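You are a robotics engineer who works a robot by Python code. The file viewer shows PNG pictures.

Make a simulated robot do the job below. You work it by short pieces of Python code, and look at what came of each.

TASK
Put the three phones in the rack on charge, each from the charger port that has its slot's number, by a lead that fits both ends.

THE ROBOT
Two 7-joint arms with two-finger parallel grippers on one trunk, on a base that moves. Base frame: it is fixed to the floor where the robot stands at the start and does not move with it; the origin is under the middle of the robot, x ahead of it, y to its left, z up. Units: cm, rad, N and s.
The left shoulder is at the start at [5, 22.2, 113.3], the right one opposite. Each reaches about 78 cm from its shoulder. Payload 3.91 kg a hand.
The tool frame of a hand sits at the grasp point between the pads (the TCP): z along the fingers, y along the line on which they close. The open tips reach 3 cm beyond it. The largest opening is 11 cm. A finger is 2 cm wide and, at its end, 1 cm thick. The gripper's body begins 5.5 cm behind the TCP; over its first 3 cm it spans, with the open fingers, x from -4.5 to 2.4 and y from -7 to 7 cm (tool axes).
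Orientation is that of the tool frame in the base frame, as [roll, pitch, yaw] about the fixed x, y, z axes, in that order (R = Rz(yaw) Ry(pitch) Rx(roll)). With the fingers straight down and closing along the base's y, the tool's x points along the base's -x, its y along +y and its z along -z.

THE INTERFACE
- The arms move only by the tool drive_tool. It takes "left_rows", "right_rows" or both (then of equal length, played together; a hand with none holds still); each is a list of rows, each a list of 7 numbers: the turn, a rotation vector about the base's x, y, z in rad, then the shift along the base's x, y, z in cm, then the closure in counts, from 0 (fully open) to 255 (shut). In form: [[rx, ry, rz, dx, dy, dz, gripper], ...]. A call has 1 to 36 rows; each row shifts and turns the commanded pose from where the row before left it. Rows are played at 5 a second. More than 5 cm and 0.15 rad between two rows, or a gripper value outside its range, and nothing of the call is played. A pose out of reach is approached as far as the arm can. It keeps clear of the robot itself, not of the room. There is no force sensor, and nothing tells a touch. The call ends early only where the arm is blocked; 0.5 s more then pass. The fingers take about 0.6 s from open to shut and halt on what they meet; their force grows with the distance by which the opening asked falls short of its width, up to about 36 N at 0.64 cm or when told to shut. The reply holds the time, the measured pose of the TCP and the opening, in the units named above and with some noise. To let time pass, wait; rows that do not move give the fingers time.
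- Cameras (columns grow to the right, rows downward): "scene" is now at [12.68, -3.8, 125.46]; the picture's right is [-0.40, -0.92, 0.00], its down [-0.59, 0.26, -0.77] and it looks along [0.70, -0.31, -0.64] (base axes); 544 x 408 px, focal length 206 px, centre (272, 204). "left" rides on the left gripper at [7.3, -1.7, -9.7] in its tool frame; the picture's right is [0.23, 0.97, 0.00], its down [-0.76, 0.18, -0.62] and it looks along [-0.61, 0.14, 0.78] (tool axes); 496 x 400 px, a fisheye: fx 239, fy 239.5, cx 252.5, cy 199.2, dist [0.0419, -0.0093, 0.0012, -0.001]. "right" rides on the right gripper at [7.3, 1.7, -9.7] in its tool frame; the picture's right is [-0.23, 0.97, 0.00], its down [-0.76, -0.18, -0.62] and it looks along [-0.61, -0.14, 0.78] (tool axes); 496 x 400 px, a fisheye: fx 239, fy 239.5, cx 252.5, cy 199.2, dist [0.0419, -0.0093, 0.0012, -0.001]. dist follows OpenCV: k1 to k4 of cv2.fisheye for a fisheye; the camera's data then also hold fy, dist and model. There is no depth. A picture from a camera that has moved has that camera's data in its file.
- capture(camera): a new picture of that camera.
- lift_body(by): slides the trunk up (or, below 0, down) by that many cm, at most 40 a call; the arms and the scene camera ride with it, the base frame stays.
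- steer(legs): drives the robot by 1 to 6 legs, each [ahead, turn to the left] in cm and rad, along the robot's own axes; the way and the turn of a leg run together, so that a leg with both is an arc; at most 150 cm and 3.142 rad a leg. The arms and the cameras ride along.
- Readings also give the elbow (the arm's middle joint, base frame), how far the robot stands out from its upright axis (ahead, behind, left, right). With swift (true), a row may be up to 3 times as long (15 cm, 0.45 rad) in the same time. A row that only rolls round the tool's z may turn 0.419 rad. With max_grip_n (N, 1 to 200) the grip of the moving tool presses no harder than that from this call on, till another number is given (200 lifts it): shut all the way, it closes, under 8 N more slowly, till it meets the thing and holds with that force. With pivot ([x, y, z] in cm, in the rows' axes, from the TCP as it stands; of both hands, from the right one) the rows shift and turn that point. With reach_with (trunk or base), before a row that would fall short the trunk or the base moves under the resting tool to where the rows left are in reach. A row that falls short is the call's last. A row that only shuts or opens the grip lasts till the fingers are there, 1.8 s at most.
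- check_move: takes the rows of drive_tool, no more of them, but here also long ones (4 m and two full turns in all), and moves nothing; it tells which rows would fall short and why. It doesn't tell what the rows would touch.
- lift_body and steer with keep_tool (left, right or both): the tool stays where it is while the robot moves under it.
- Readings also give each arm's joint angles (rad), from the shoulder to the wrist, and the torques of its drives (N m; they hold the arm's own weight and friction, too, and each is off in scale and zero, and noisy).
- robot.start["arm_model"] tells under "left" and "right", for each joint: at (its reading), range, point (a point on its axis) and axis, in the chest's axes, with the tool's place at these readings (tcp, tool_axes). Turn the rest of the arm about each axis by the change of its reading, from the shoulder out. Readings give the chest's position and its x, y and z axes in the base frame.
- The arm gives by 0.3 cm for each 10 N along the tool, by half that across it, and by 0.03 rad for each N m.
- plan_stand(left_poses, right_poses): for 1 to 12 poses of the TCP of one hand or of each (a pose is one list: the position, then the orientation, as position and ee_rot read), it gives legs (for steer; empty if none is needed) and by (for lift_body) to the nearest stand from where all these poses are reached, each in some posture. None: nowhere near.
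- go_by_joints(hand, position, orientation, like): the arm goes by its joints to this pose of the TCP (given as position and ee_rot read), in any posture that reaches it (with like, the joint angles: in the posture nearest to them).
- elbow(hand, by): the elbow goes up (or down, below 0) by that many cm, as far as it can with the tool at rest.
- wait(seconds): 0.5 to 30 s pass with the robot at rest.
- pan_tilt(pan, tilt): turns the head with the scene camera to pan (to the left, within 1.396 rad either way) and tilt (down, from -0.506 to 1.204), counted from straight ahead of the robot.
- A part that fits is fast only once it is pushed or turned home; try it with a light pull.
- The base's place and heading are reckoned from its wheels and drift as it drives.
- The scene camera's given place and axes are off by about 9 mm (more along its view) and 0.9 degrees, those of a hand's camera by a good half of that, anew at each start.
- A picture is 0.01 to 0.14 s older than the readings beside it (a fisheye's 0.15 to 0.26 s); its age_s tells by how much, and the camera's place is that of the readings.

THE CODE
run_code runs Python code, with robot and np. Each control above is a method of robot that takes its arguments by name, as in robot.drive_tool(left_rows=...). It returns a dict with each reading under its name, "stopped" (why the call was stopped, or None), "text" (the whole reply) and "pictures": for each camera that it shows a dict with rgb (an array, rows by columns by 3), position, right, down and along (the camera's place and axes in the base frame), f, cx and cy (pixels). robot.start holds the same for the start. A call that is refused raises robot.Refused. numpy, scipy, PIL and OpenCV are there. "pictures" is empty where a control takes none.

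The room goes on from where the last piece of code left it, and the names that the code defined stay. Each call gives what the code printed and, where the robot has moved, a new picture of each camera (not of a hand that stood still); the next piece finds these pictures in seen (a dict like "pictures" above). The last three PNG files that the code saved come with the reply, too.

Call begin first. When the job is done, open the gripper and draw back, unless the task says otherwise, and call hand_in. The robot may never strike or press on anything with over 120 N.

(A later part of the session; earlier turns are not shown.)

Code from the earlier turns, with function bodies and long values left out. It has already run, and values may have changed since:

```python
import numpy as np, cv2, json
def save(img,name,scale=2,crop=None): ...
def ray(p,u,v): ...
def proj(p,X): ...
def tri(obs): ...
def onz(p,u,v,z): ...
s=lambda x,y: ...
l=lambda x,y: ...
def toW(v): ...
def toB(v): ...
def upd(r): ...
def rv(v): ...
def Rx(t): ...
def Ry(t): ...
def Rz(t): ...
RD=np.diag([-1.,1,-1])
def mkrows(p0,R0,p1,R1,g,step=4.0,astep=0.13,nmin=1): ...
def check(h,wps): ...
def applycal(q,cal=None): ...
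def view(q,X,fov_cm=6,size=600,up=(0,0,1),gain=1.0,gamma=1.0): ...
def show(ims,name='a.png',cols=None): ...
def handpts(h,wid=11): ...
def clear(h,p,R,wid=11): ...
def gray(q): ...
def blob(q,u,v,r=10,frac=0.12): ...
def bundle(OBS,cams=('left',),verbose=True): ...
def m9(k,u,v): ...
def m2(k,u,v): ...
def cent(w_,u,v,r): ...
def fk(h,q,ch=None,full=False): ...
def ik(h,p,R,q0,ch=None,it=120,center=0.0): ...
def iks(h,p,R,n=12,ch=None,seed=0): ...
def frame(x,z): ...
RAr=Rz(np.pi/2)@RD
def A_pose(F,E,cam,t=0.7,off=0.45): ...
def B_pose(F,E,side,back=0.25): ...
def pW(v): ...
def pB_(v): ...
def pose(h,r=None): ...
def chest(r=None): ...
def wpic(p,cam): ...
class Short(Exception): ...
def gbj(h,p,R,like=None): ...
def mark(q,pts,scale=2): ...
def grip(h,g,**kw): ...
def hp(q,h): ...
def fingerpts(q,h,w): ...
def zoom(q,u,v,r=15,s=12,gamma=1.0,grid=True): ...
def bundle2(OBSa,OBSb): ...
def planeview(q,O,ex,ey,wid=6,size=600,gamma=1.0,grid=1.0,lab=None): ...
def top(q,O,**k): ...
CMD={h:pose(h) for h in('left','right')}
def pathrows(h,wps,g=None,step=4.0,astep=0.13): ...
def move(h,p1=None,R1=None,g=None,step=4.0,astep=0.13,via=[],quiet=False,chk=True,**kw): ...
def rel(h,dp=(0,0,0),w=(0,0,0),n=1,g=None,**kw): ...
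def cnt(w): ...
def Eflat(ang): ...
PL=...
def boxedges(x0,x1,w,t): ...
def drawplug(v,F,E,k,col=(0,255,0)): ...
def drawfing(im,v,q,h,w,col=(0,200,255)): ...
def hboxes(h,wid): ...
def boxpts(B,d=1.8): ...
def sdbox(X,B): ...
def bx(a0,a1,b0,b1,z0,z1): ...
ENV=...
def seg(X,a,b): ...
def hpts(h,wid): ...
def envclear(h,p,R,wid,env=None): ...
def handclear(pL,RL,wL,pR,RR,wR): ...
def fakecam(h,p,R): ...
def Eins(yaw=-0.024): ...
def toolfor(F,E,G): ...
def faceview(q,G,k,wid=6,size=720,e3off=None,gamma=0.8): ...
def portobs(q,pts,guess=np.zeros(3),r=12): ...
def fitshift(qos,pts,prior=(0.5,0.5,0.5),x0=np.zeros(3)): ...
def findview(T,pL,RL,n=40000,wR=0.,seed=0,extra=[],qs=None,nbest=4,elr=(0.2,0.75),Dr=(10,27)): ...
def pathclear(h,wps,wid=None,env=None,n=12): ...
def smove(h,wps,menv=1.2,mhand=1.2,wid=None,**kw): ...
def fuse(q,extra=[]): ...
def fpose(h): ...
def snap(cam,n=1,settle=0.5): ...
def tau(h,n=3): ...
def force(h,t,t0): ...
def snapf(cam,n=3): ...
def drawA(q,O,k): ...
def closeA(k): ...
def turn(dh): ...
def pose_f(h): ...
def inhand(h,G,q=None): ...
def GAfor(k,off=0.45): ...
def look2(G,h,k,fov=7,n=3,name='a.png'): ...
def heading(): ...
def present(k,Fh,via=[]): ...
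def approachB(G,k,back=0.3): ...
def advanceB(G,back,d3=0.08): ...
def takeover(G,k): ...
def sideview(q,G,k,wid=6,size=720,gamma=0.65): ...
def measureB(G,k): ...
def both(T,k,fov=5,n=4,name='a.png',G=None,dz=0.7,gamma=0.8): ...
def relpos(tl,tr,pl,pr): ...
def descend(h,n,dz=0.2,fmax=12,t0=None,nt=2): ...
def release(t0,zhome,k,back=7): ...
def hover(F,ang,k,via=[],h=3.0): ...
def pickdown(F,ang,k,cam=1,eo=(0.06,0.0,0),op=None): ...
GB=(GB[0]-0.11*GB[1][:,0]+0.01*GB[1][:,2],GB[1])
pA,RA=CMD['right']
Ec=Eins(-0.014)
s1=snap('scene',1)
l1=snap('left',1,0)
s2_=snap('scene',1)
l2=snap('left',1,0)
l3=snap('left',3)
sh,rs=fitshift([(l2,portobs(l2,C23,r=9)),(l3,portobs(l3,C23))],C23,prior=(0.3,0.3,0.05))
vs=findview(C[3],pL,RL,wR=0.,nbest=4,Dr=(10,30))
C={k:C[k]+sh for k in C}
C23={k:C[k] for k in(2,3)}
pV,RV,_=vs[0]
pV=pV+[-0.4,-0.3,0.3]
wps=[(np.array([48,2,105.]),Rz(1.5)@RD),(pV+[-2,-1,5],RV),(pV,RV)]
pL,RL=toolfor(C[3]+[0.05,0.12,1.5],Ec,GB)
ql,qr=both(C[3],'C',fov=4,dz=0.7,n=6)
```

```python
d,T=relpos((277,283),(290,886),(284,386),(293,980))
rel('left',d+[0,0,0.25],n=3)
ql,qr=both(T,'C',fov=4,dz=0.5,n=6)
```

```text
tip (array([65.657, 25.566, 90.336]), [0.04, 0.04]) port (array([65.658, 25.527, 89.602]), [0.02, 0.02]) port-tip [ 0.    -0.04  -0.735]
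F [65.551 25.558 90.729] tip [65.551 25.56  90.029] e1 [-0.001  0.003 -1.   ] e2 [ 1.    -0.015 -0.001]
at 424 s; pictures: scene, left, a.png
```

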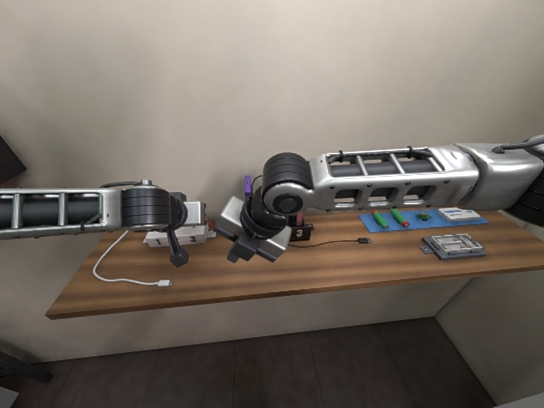

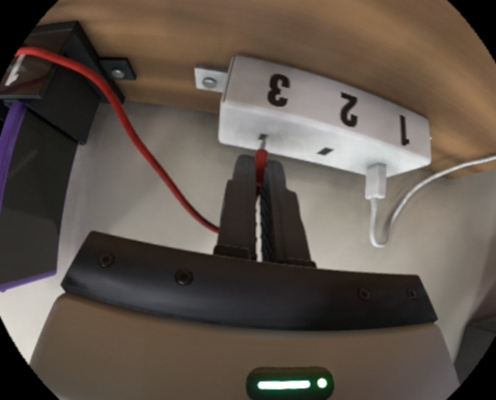

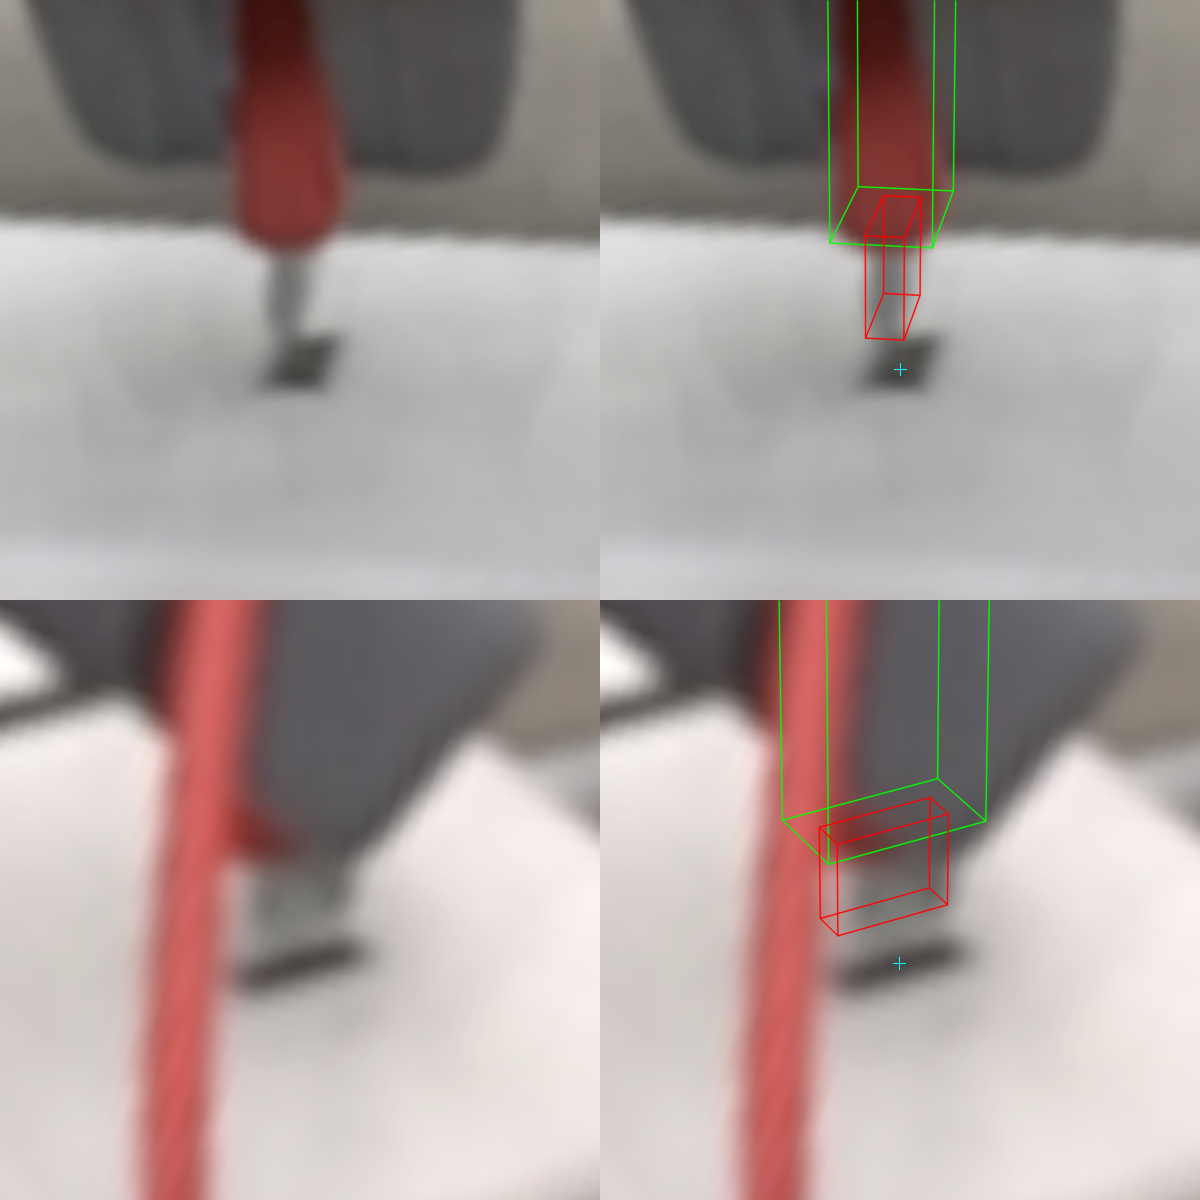

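```python
rel('left',(-0.03,-0.065,0))
t0=descend('left',4,0.2,6)
ql,qr=both(T,'C',fov=4,dz=0.5,n=4)
```

```text
cmd z 93.55 meas [63.945 25.394 93.47 ] F_z 90.29 force [-0.2  2.7  2.3]
cmd z 93.35 meas [63.93  25.433 93.404] F_z 90.23 force [-0.2  3.3  3.7]
cmd z 93.15 meas [63.927 25.432 93.369] F_z 90.20 force [-0.3  3.6  5.4]
cmd z 92.95 meas [63.97  25.378 93.25 ] F_z 90.08 force [-0.7  3.8  7.4]
F [65.59  25.392 90.158] tip [65.595 25.396 89.458] e1 [ 0.007  0.006 -1.   ] e2 [ 1.    -0.011  0.007]
at 431 s; pictures: scene, left, a.png
```

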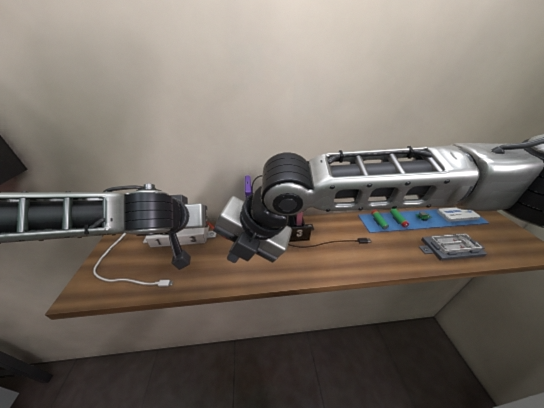

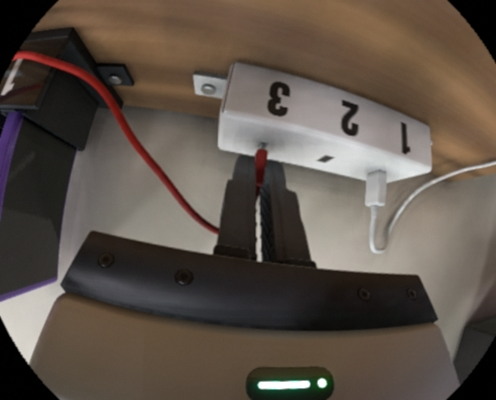

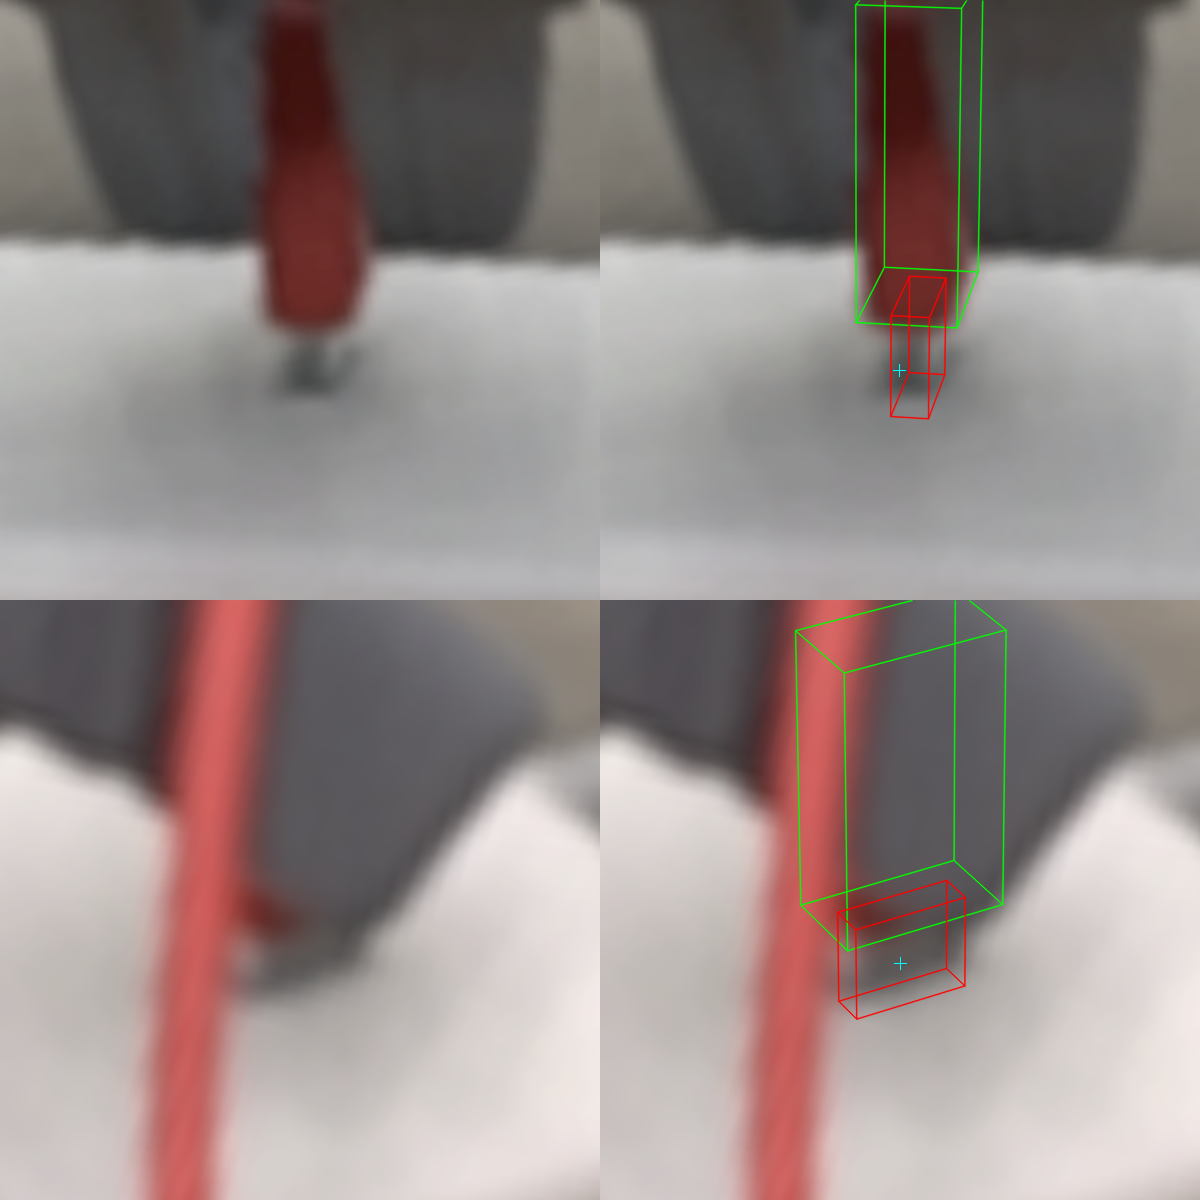

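```python
rel('left',(-0.02,0.04,0))
descend('left',7,0.2,15,t0)
ql,qr=both(T,'C',fov=4,dz=0.5,n=4)
```

```text
cmd z 92.75 meas [63.981 25.466 93.191] F_z 90.03 force [-0.7  2.4  9.2]
cmd z 92.55 meas [63.931 25.456 92.966] F_z 89.80 force [-1.1  2.3  8.3]
cmd z 92.35 meas [63.996 25.456 92.914] F_z 89.75 force [-0.4  2.1  9.2]
cmd z 92.15 meas [63.96  25.409 92.862] F_z 89.71 force [-2.   2.9 13.1]
cmd z 91.95 meas [63.904 25.416 92.805] F_z 89.65 force [-2.6  3.3 15.3]
F [65.524 25.457 89.668] tip [65.536 25.46  88.968] e1 [ 0.018  0.004 -1.   ] e2 [ 1.    -0.012  0.017]
at 437 s; pictures: scene, left, a.png
```

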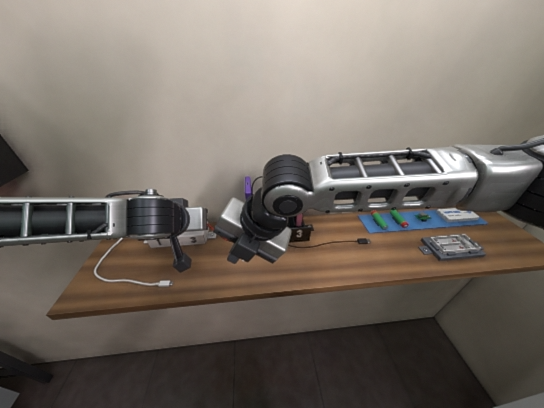

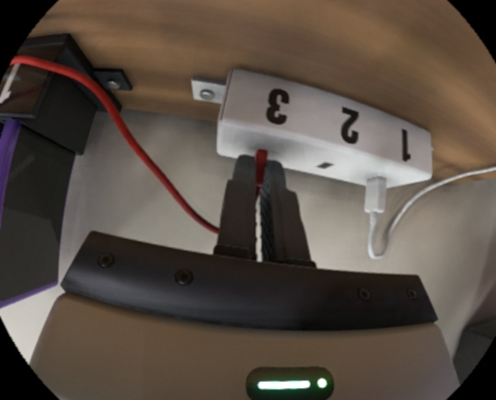

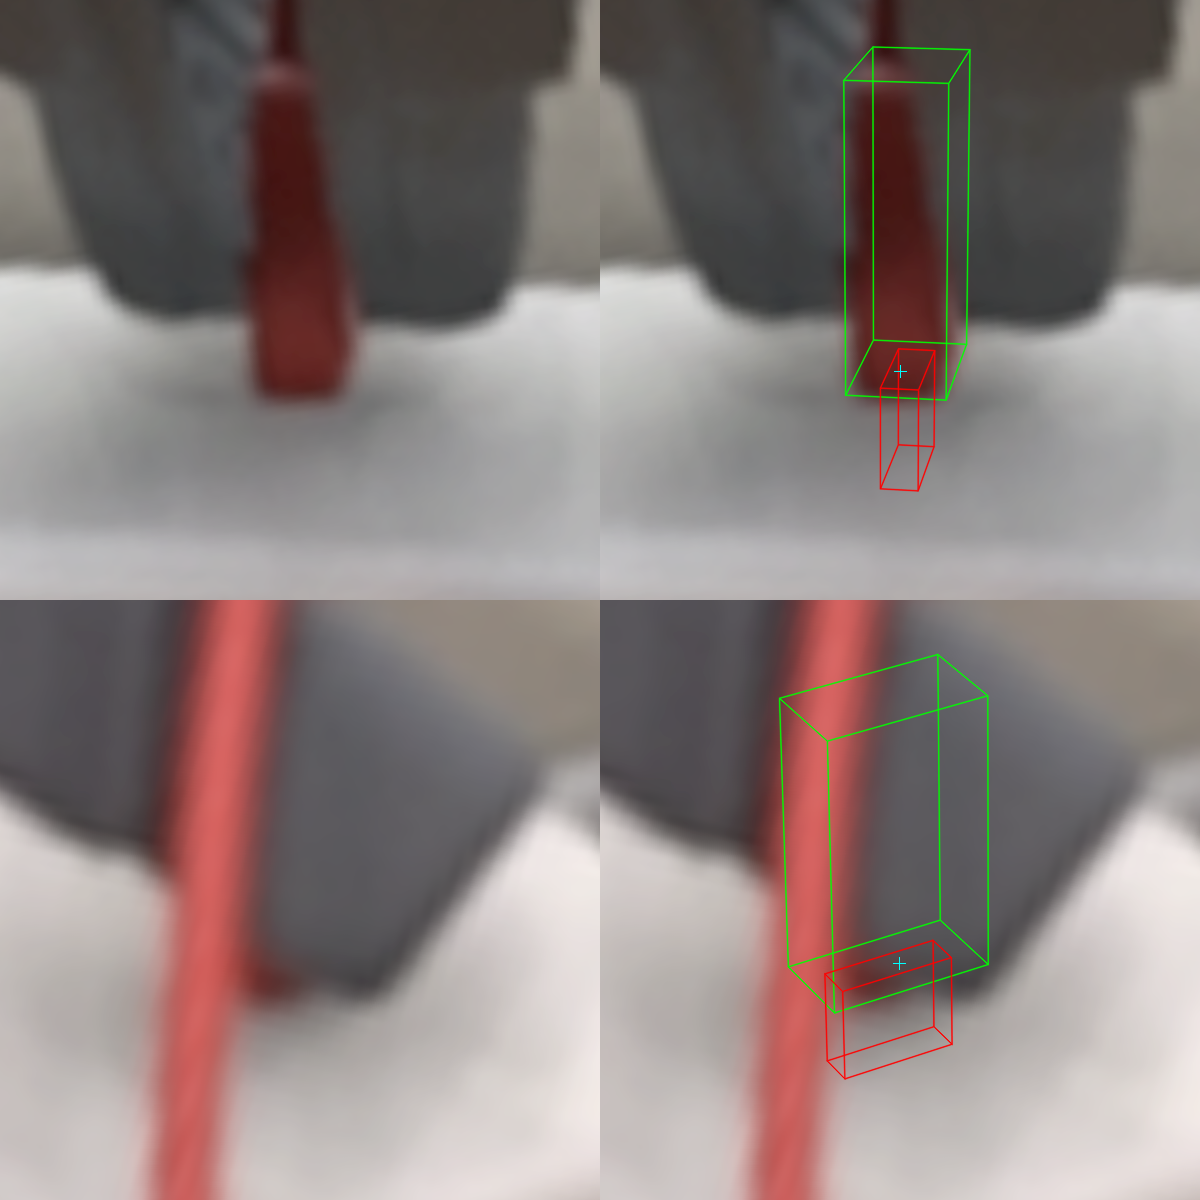

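```python
release(t0,92.9,'C')
ql,qr=both(T,'C',G=(GB[0]+[0,0,7],GB[1]))
open('c.png','wb').write(open('a.png','rb').read())
ENV.append(bx(62,67.5,17,26.5,89,98))   # red plug at the charger and its loop
pL,RL=CMD['left']
move('left',[50,35,112],Ry(-0.5)@RD,via=[(pL+[-2,2,6],RL)])
smove('right',[(pV+[-3,-3,9],RV),([50,-10,105],RAr)],menv=1.0)
Fp,ang=np.array([58.3,-19.05]),-np.pi/2-0.06
q=hover(Fp,ang,'A')
```

```text
force [0.317 1.575 4.816] [64.006 25.449 92.823]
left at [59.072 25.536 97.71 ] err [-0.108 -0.046  0.11 ] aerr [0.005 0.004 0.   ] w 2.2 q [ 1.67  0.88 -1.78  2.21  0.76 -1.37  1.56]
F [65.533 25.425 89.533] tip [65.531 25.428 88.833] e1 [-0.003  0.004 -1.   ] e2 [ 1.    -0.014 -0.003]
left at [ 49.887  35.173 112.17 ] err [-0.113  0.173  0.17 ] aerr [ 0.001 -0.006  0.001] w 2.2 q [ 2.12  1.23 -1.52  2.27  1.62 -1.67  1.14]
right at [ 49.913  -9.878 105.13 ] err [-0.087  0.122  0.13 ] aerr [-0.001 -0.004 -0.003] w 0.02 q [ 1.93  0.79 -1.67  1.83  1.85 -1.66 -0.63]
right at [ 58.457 -19.305  92.21 ] err [0.184 0.194 0.18 ] aerr [0.    0.003 0.002] w 3.11 q [ 1.64  0.79 -1.76  1.43  1.64 -1.44 -0.98]
at 449 s; pictures: scene, right, left, c.png, a.png
```

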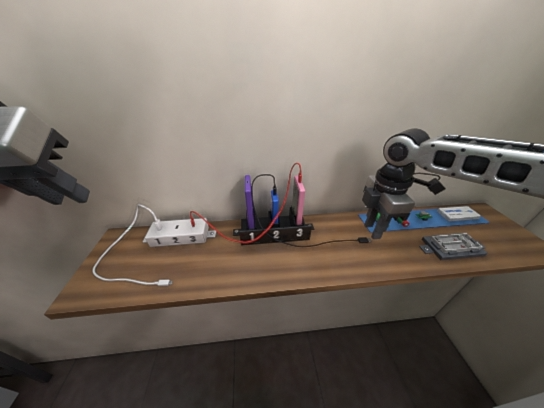

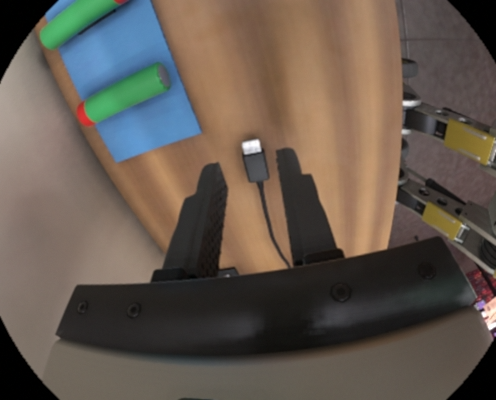

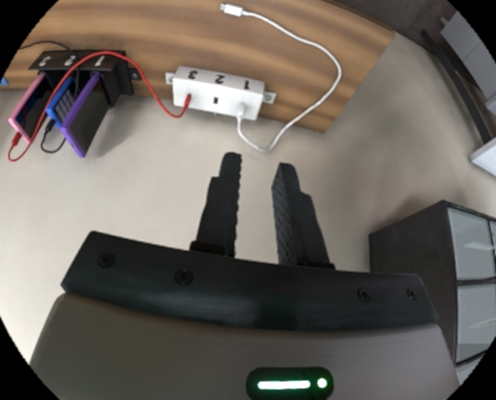

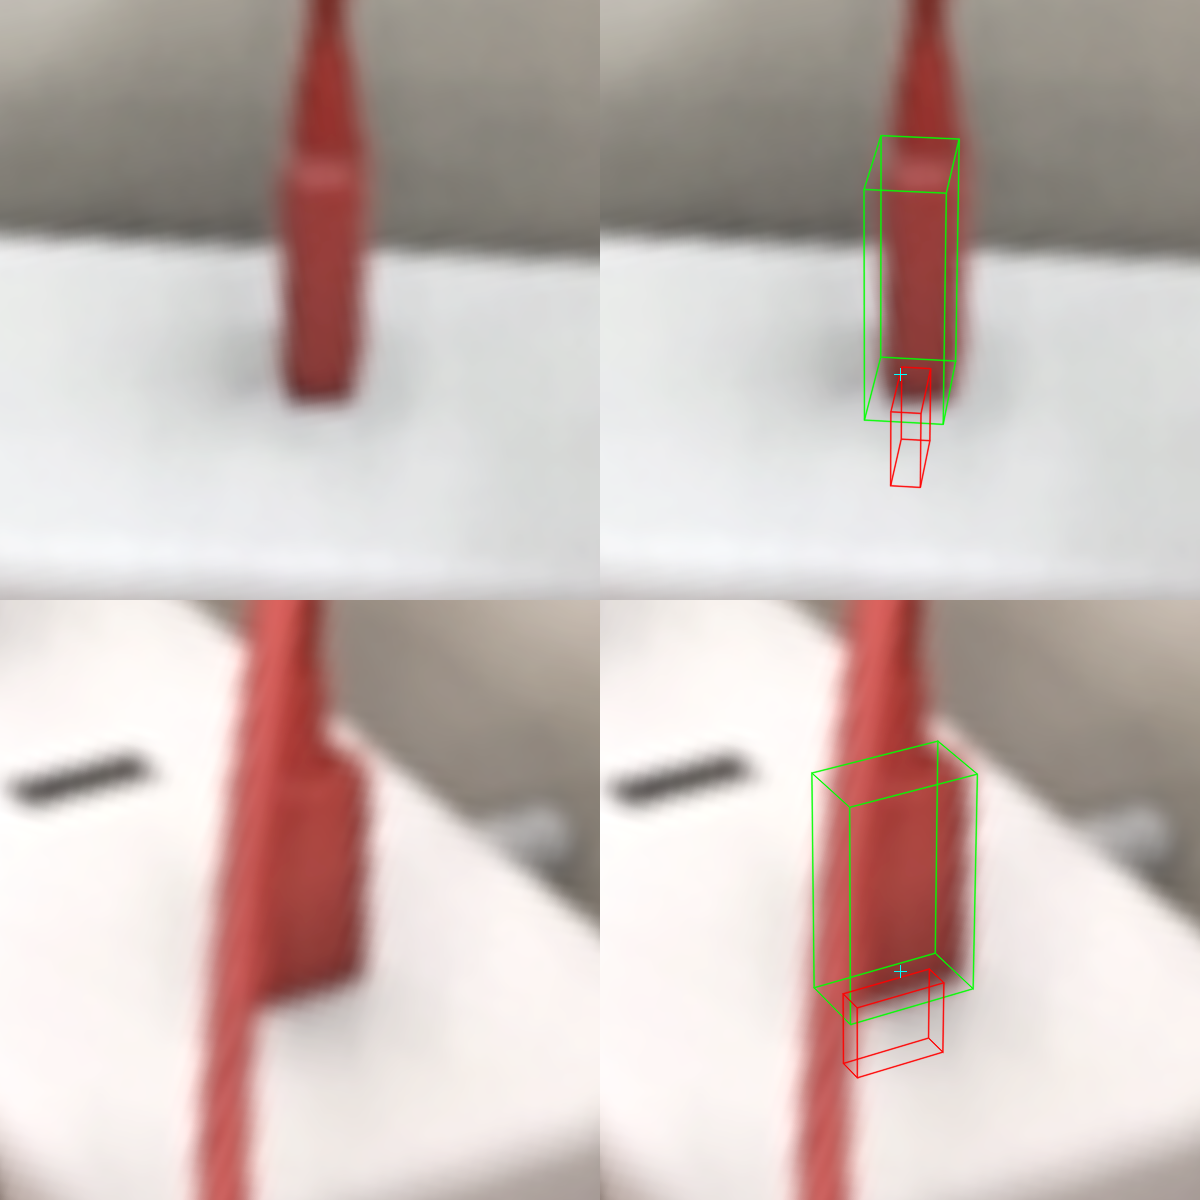

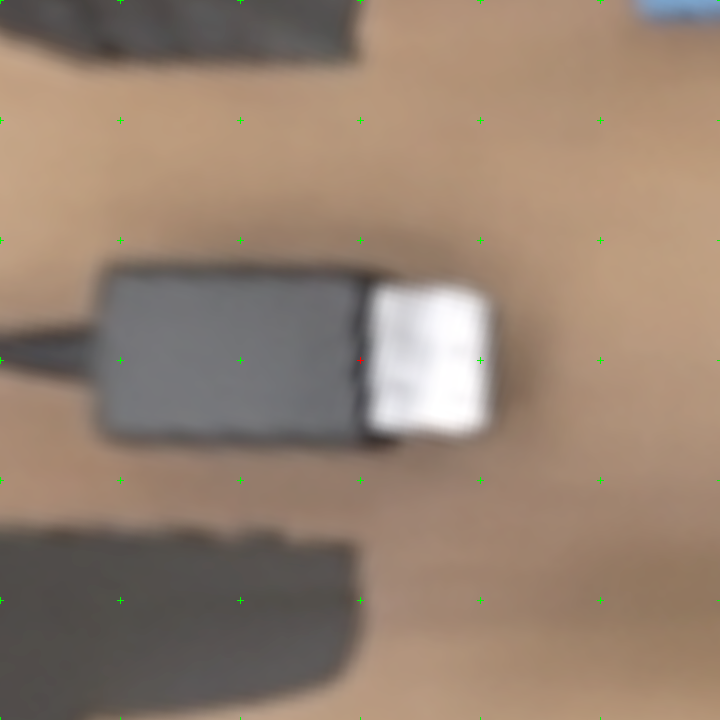

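```python
E=Eflat(ang); Fp=Fp-0.0*E[:2,0]+0.03*E[:2,1]; ang-=0.015
q=pickdown(Fp,ang,'A',op=2.8)
closeA('A')
move('right',CMD['right'][0]+[-3,2,5],step=1.5)
GA=GAfor('A',0.45)
present('A',[51.5,9,101],via=[(np.array([49.5,-6,99]),Rz(1.0)@RD)])
s1=snap('scene',1)
show([cv2.resize(s1['rgb'][100:320,100:420],None,fx=3,fy=3,interpolation=cv2.INTER_CUBIC)],'b.png')
```

```text
89.23 [ 58.34  -19.543  89.348] [ 0.1 -0.1 -0.1]
89.13 [ 58.266 -19.509  89.222] [-0.  -0.2  0.4]
89.03 [ 58.258 -19.534  89.027] [-0.2 -0.1  0.4]
88.93 [ 58.219 -19.583  88.971] [0.  0.1 0.5]
88.83 [ 58.226 -19.567  88.972] [-0.4 -0.   2. ]
width 1.52 [ 58.306 -19.435  89.027]
right at [ 55.225 -17.449  94.15 ] err [0.03  0.233 0.15 ] aerr [-0.001  0.002 -0.003] w 1.52 q [ 1.7   0.85 -1.76  1.61  1.66 -1.48 -0.84]
right at [ 50.302   7.68  102.92 ] err [0.141 0.259 0.16 ] aerr [-0.002  0.004 -0.007] w 1.52 q [ 1.69  0.68 -1.56  2.16  1.31 -1.    0.63]
at 466 s; pictures: scene, right, a.png, b.png
```

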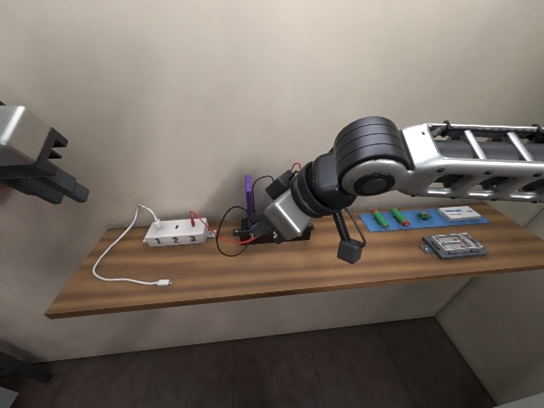

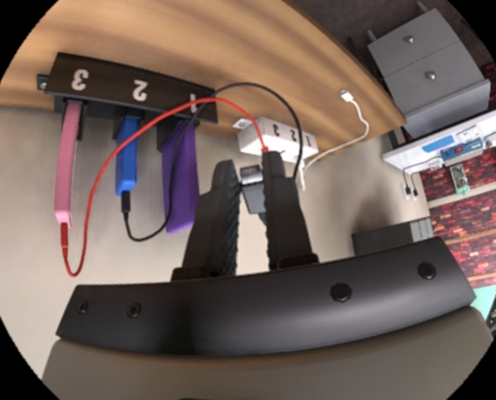

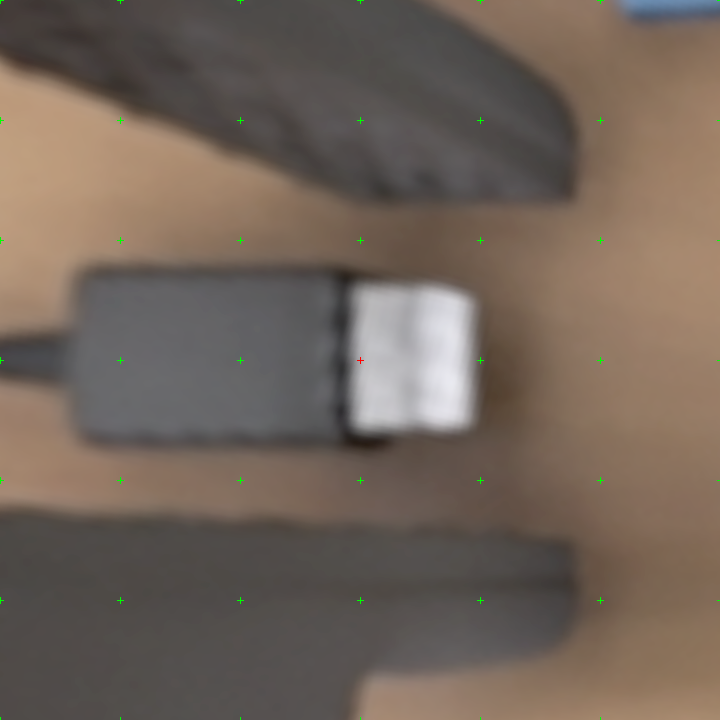

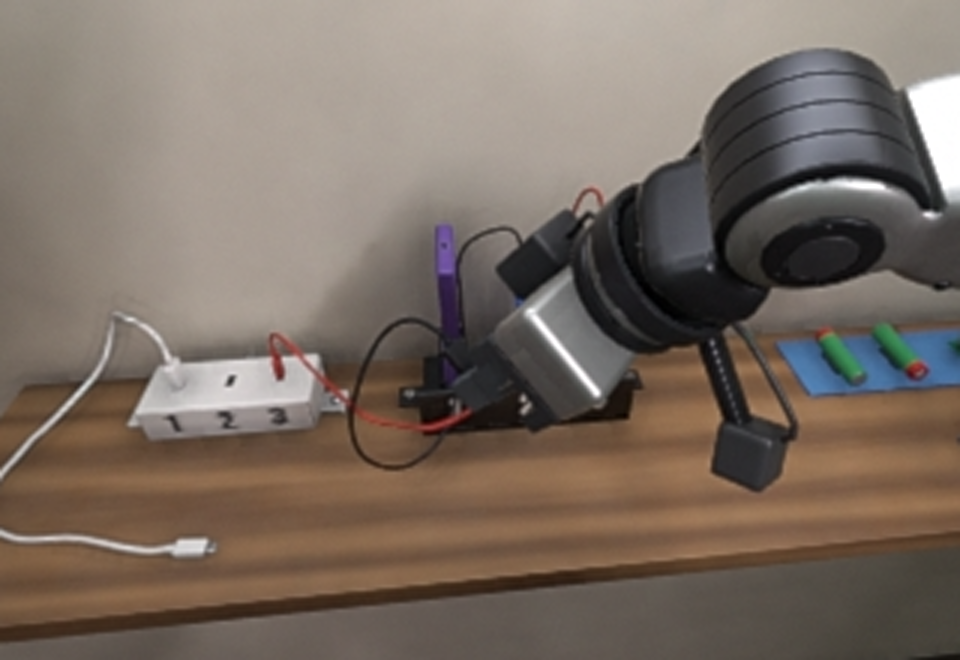

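```python
GA=GAfor('A',0.6)
present('A',[51.5,16,101])
F,E=inhand('right',GA); pB,RB=B_pose(F,E,1,0.3); zB=RB[:,2]
smove('left',[(pB-15*zB+[0,0,3],RB),(pB-9*zB,RB)],g=cnt(2.6),mhand=0.8)
ql=snap('left',2); qr=snap('right',2,0)
show([cv2.resize(q_['rgb'],None,fx=1.7,fy=1.7,interpolation=cv2.INTER_CUBIC) for q_ in(ql,qr)])
```

```text
right at [ 50.186  14.643 102.83 ] err [0.025 0.222 0.07 ] aerr [-0.002  0.004 -0.006] w 1.52 q [ 1.7   0.42 -1.57  2.05  1.23 -1.03  0.8 ]
left at [ 50.185  26.792 107.2  ] err [-0.284 -0.027 -0.118] aerr [ 0.006  0.003 -0.001] w 2.54 q [ 1.69  1.46 -1.62  2.16  2.38 -0.76  0.15]
at 470 s; pictures: scene, right, left, a.png
```

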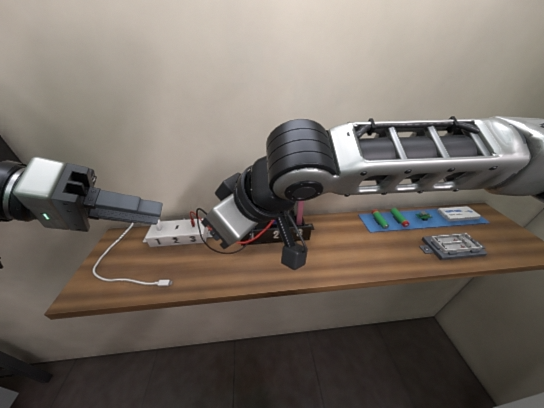

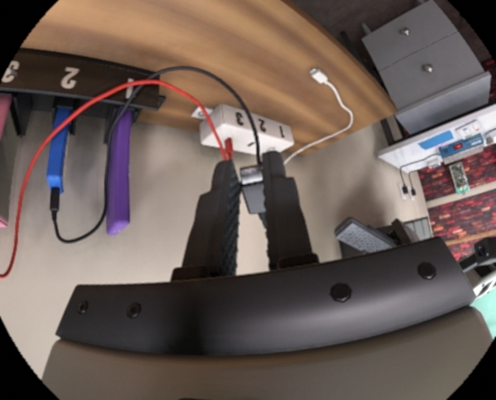

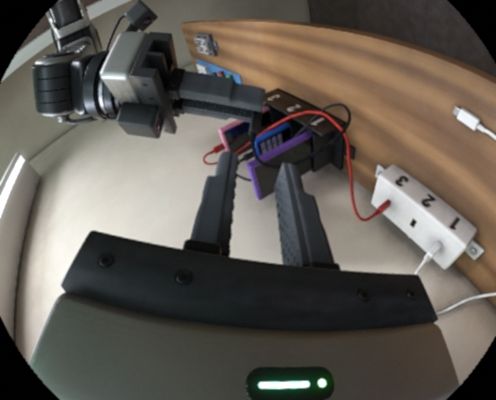

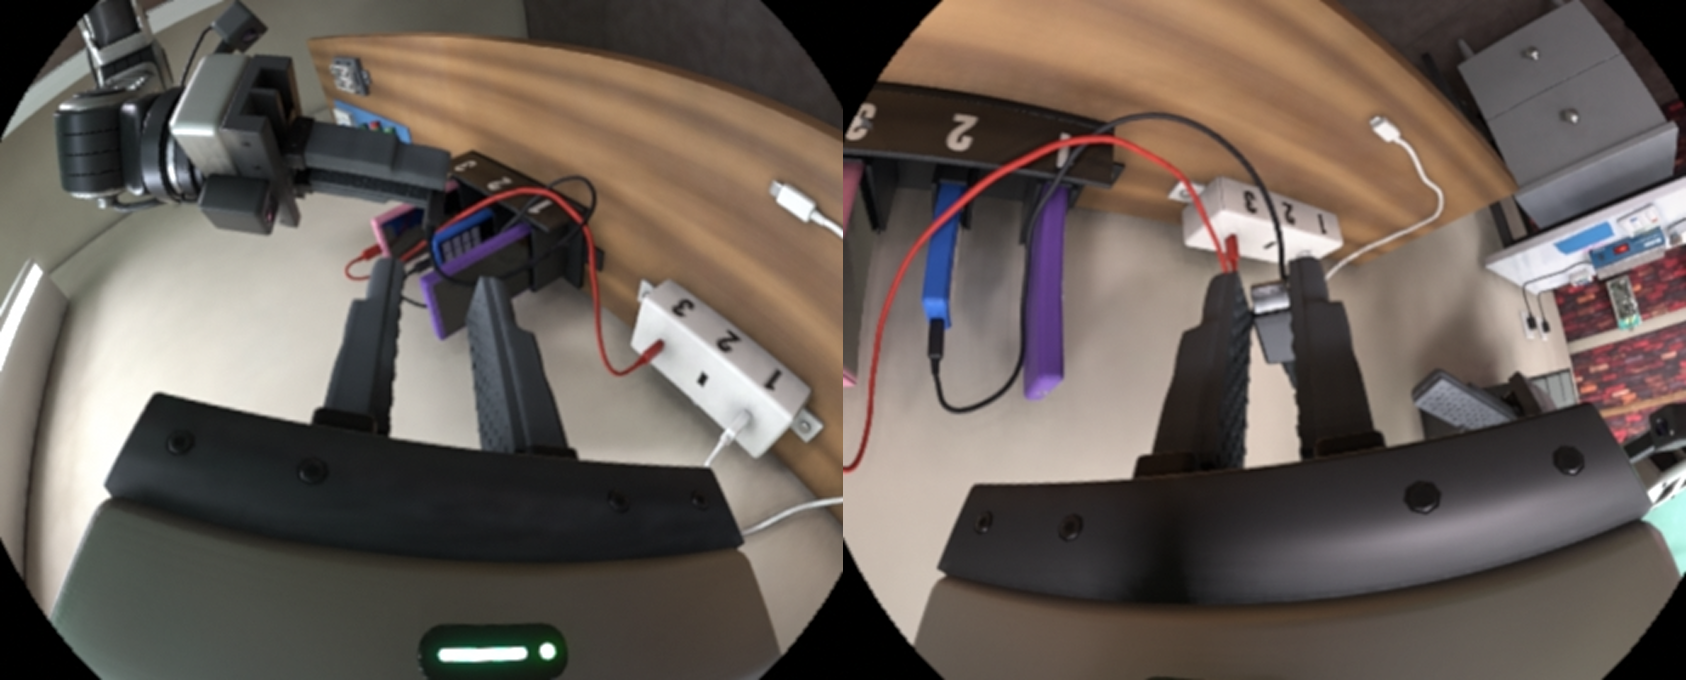

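```python
PL['A'].update(L=2.2)
move('left',pB-3*zB,RB,step=1.5)
advanceB(GA,0.3,0.12)
ql,qr=look2(GA,'right','A')
```

```text
left at [ 51.297  21.647 104.48 ] err [-0.266  0.059 -0.109] aerr [ 0.006 -0.    -0.003] w 2.54 q [ 1.64  1.29 -1.68  2.17  2.23 -0.56  0.26]
corner in plug frame [-0.398  0.026  0.125]
at 474 s; pictures: scene, left, a.png
```

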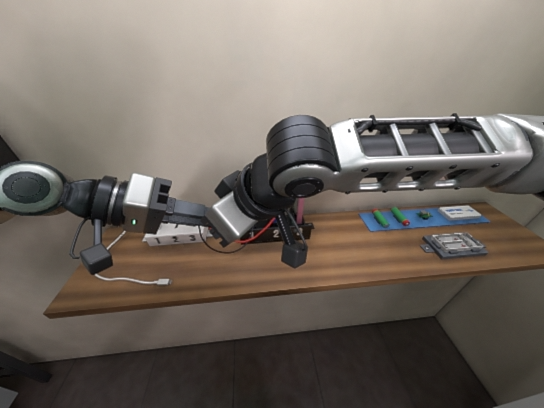

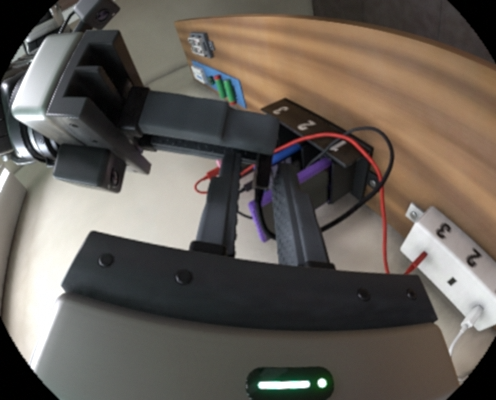

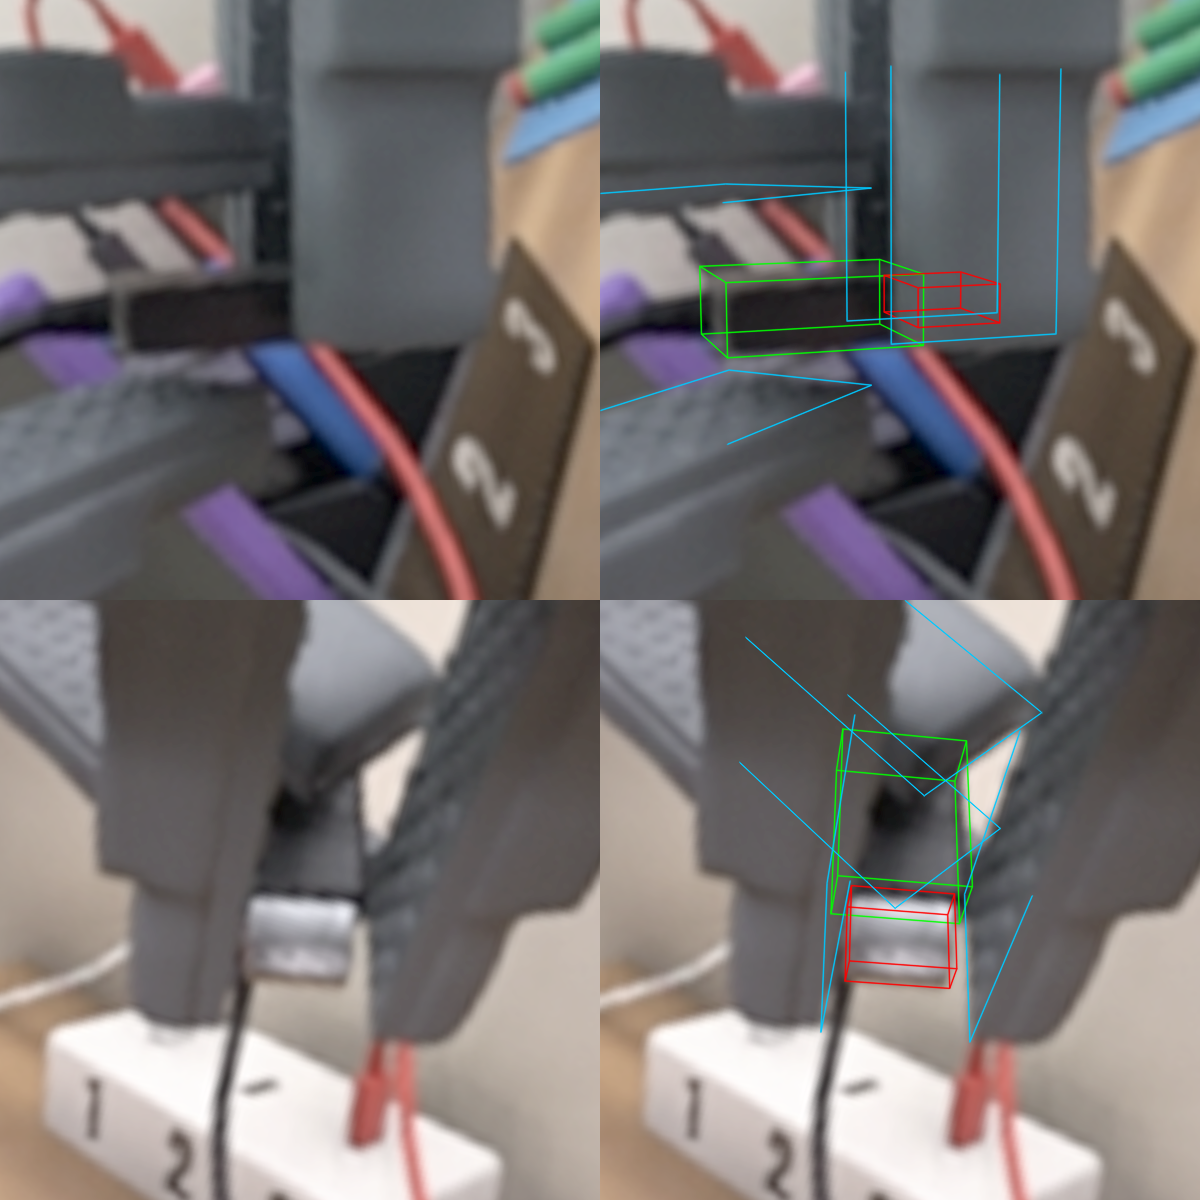

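```python
F,E=inhand('right',GA); rel('left',-0.17*E[:,2]+0.05*E[:,0])
GB=takeover(GA,'A'); ql,qr=measureB(GB,'A')
```

```text
widths 0.68 1.52
[1.265 0.    3.28 ] 0.68
at 479 s; pictures: scene, right, left, a.png
```

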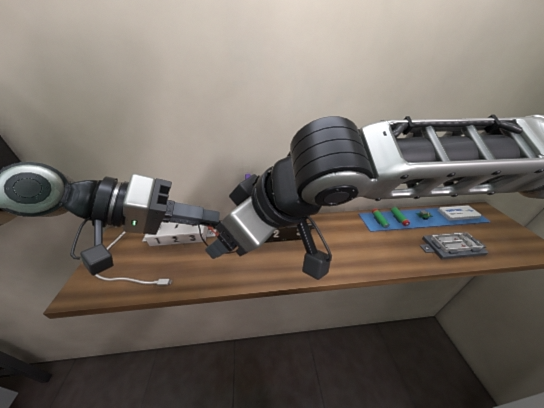

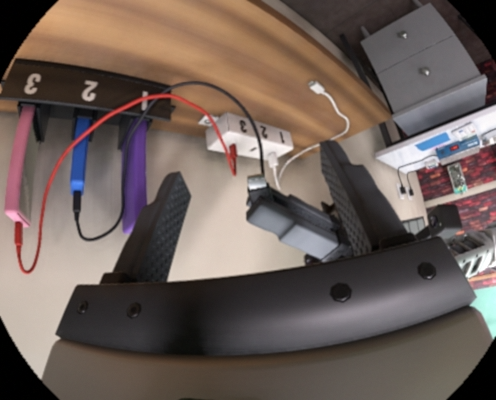

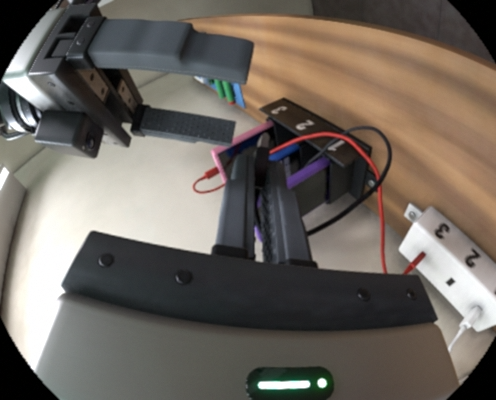

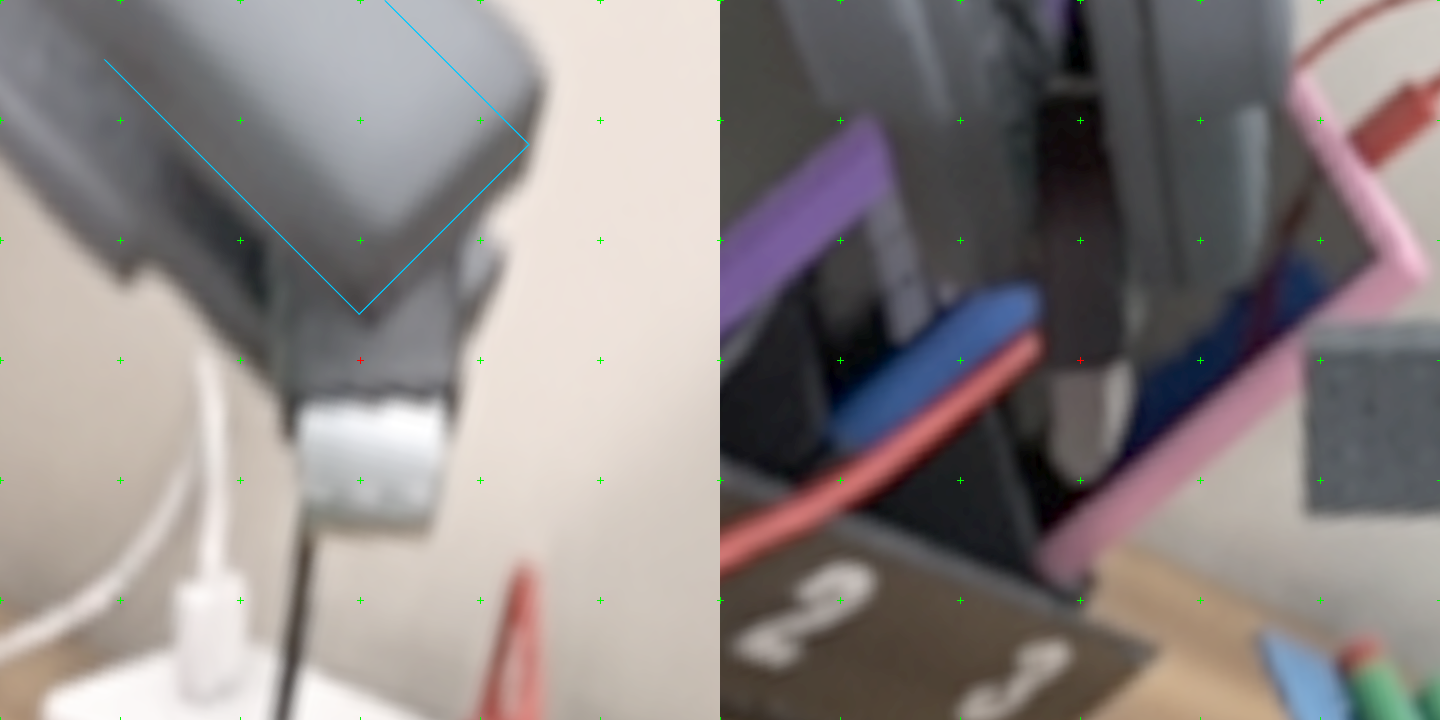

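```python
GB=(GB[0]+0.03*GB[1][:,1],GB[1])
pA,RA=CMD['right']
move('right',pA-3*RA[:,2]+3*RA[:,0],step=2.0,quiet=True)
smove('right',[([50,-6,108],Rz(0.8)@Ry(-0.4)@RD)])
smove('left',[toolfor([53.5,21,101],Ec,GB)],step=1.5,wid=0.7)
s1=snap('scene',1); l1=snap('left',1,0)
smove('left',[toolfor([56,27,99],Ec,GB)],step=1.5,wid=0.7)
s2_=snap('scene',1); l2=snap('left',1,0)
show([cv2.resize(s_['rgb'][120:320,100:348],None,fx=2,fy=2,interpolation=cv2.INTER_CUBIC) for s_ in(s1,s2_)]+[l1,l2],'b.png',2)
```

```text
right at [ 50.157  -5.897 107.9  ] err [ 0.157  0.103 -0.1  ] aerr [-0.     0.004 -0.   ] w 7.98 q [ 1.85  0.92 -1.48  2.02  1.77 -1.38  0.23]
left at [ 51.946  20.996 104.29 ] err [-0.1   -0.024  0.076] aerr [0.01  0.002 0.002] w 0.68 q [ 2.11  0.68 -1.92  2.39  1.08 -1.45  1.85]
left at [ 54.364  27.031 102.2  ] err [-0.182  0.01  -0.014] aerr [0.009 0.002 0.   ] w 0.68 q [ 2.1   0.92 -2.04  2.4   0.95 -1.33  1.67]
at 486 s; pictures: scene, right, left, b.png
```

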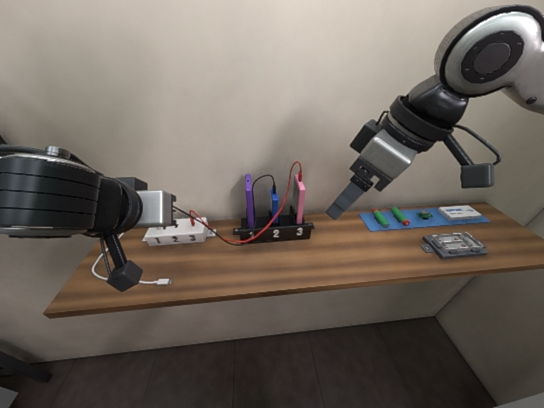

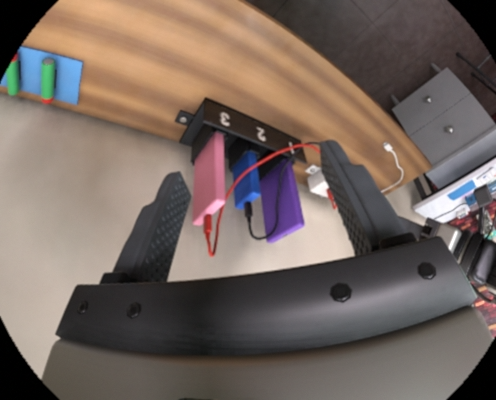

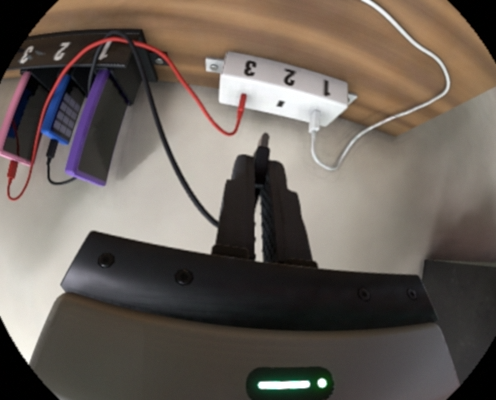

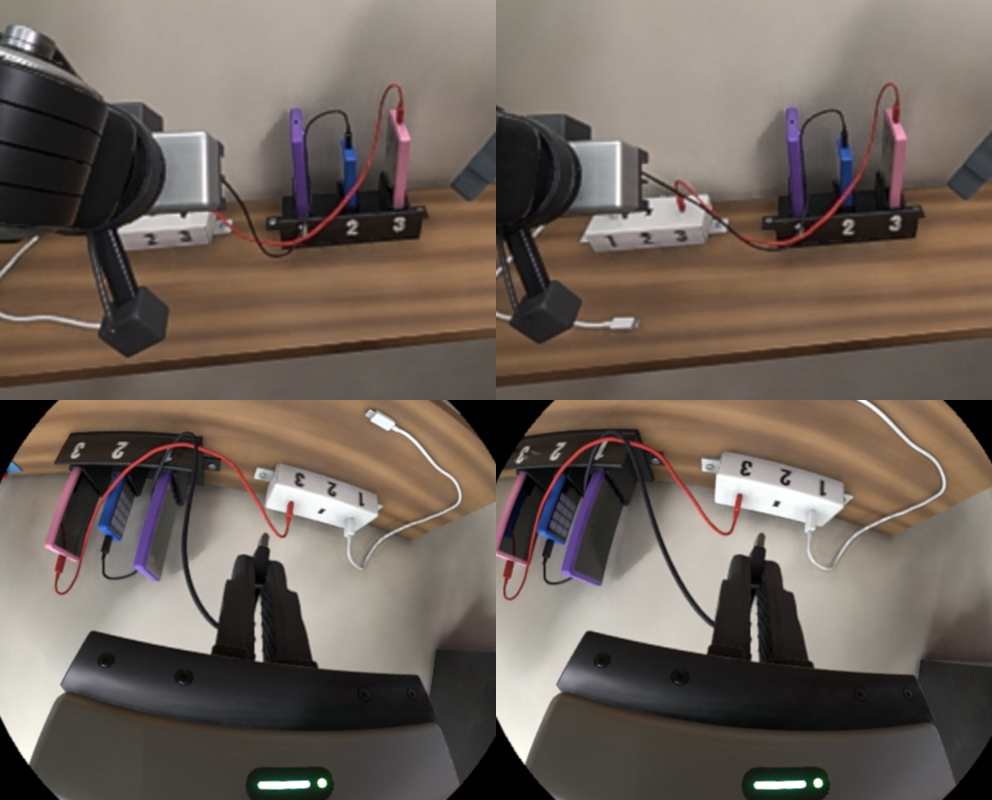

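```python
ENV_bak=list(ENV)
ENV[:]=ENV[:9]+[bx(63.5,67.5,3.5,12,97,105),bx(63.5,67.5,-2,3,101,110),bx(64.8,66.5,33.4,34.5,89,94),bx(64.9,66.2,25.1,25.9,89,93),bx(58,64,-1,20,88,95)]
smove('left',[toolfor(C[2]+[-3,0,7],Ec,GB),toolfor(C[2]+[0.1,0.1,4],Ec,GB)],step=1.2,wid=0.7)
pV2=pV+[-1.0,3.5,0.5]
grip('right',255)
wps=[(np.array([47,4,105.]),Rz(1.5)@RD),(pV2+[-2,-1,5],RV),(pV2,RV)]
print(pathclear('right',wps,0))
smove('right',wps,wid=0,step=2.5)
smove('left',[toolfor(C[2]+[0.1,0.1,1.9],Ec,GB)],step=0.8,wid=0.7)
ql,qr=both(C[2],'A',fov=5,dz=0.8,n=6)
```

```text
left at [64.217 29.835 96.75 ] err [-0.133  0.094 -0.018] aerr [0.009 0.002 0.   ] w 0.68 q [ 1.93  0.9  -2.12  2.04  0.81 -1.05  1.52]
(np.float64(4.83), np.float64(4.06))
right at [49.613 17.036 96.53 ] err [ 0.048  0.223 -0.056] aerr [-0.001 -0.001 -0.003] w 0.0 q [ 1.59  0.28 -1.59  1.87  1.36 -1.11 -1.22]
left at [64.12 29.81 94.62] err [-0.23   0.069 -0.048] aerr [0.009 0.002 0.   ] w 0.68 q [ 1.88  0.89 -2.13  2.03  0.75 -1.04  1.56]
F [65.624 29.74  91.464] tip [65.623 29.748 90.464] e1 [-0.002  0.008 -1.   ] e2 [ 1.    -0.015 -0.002]
at 496 s; pictures: scene, right, left, a.png
```

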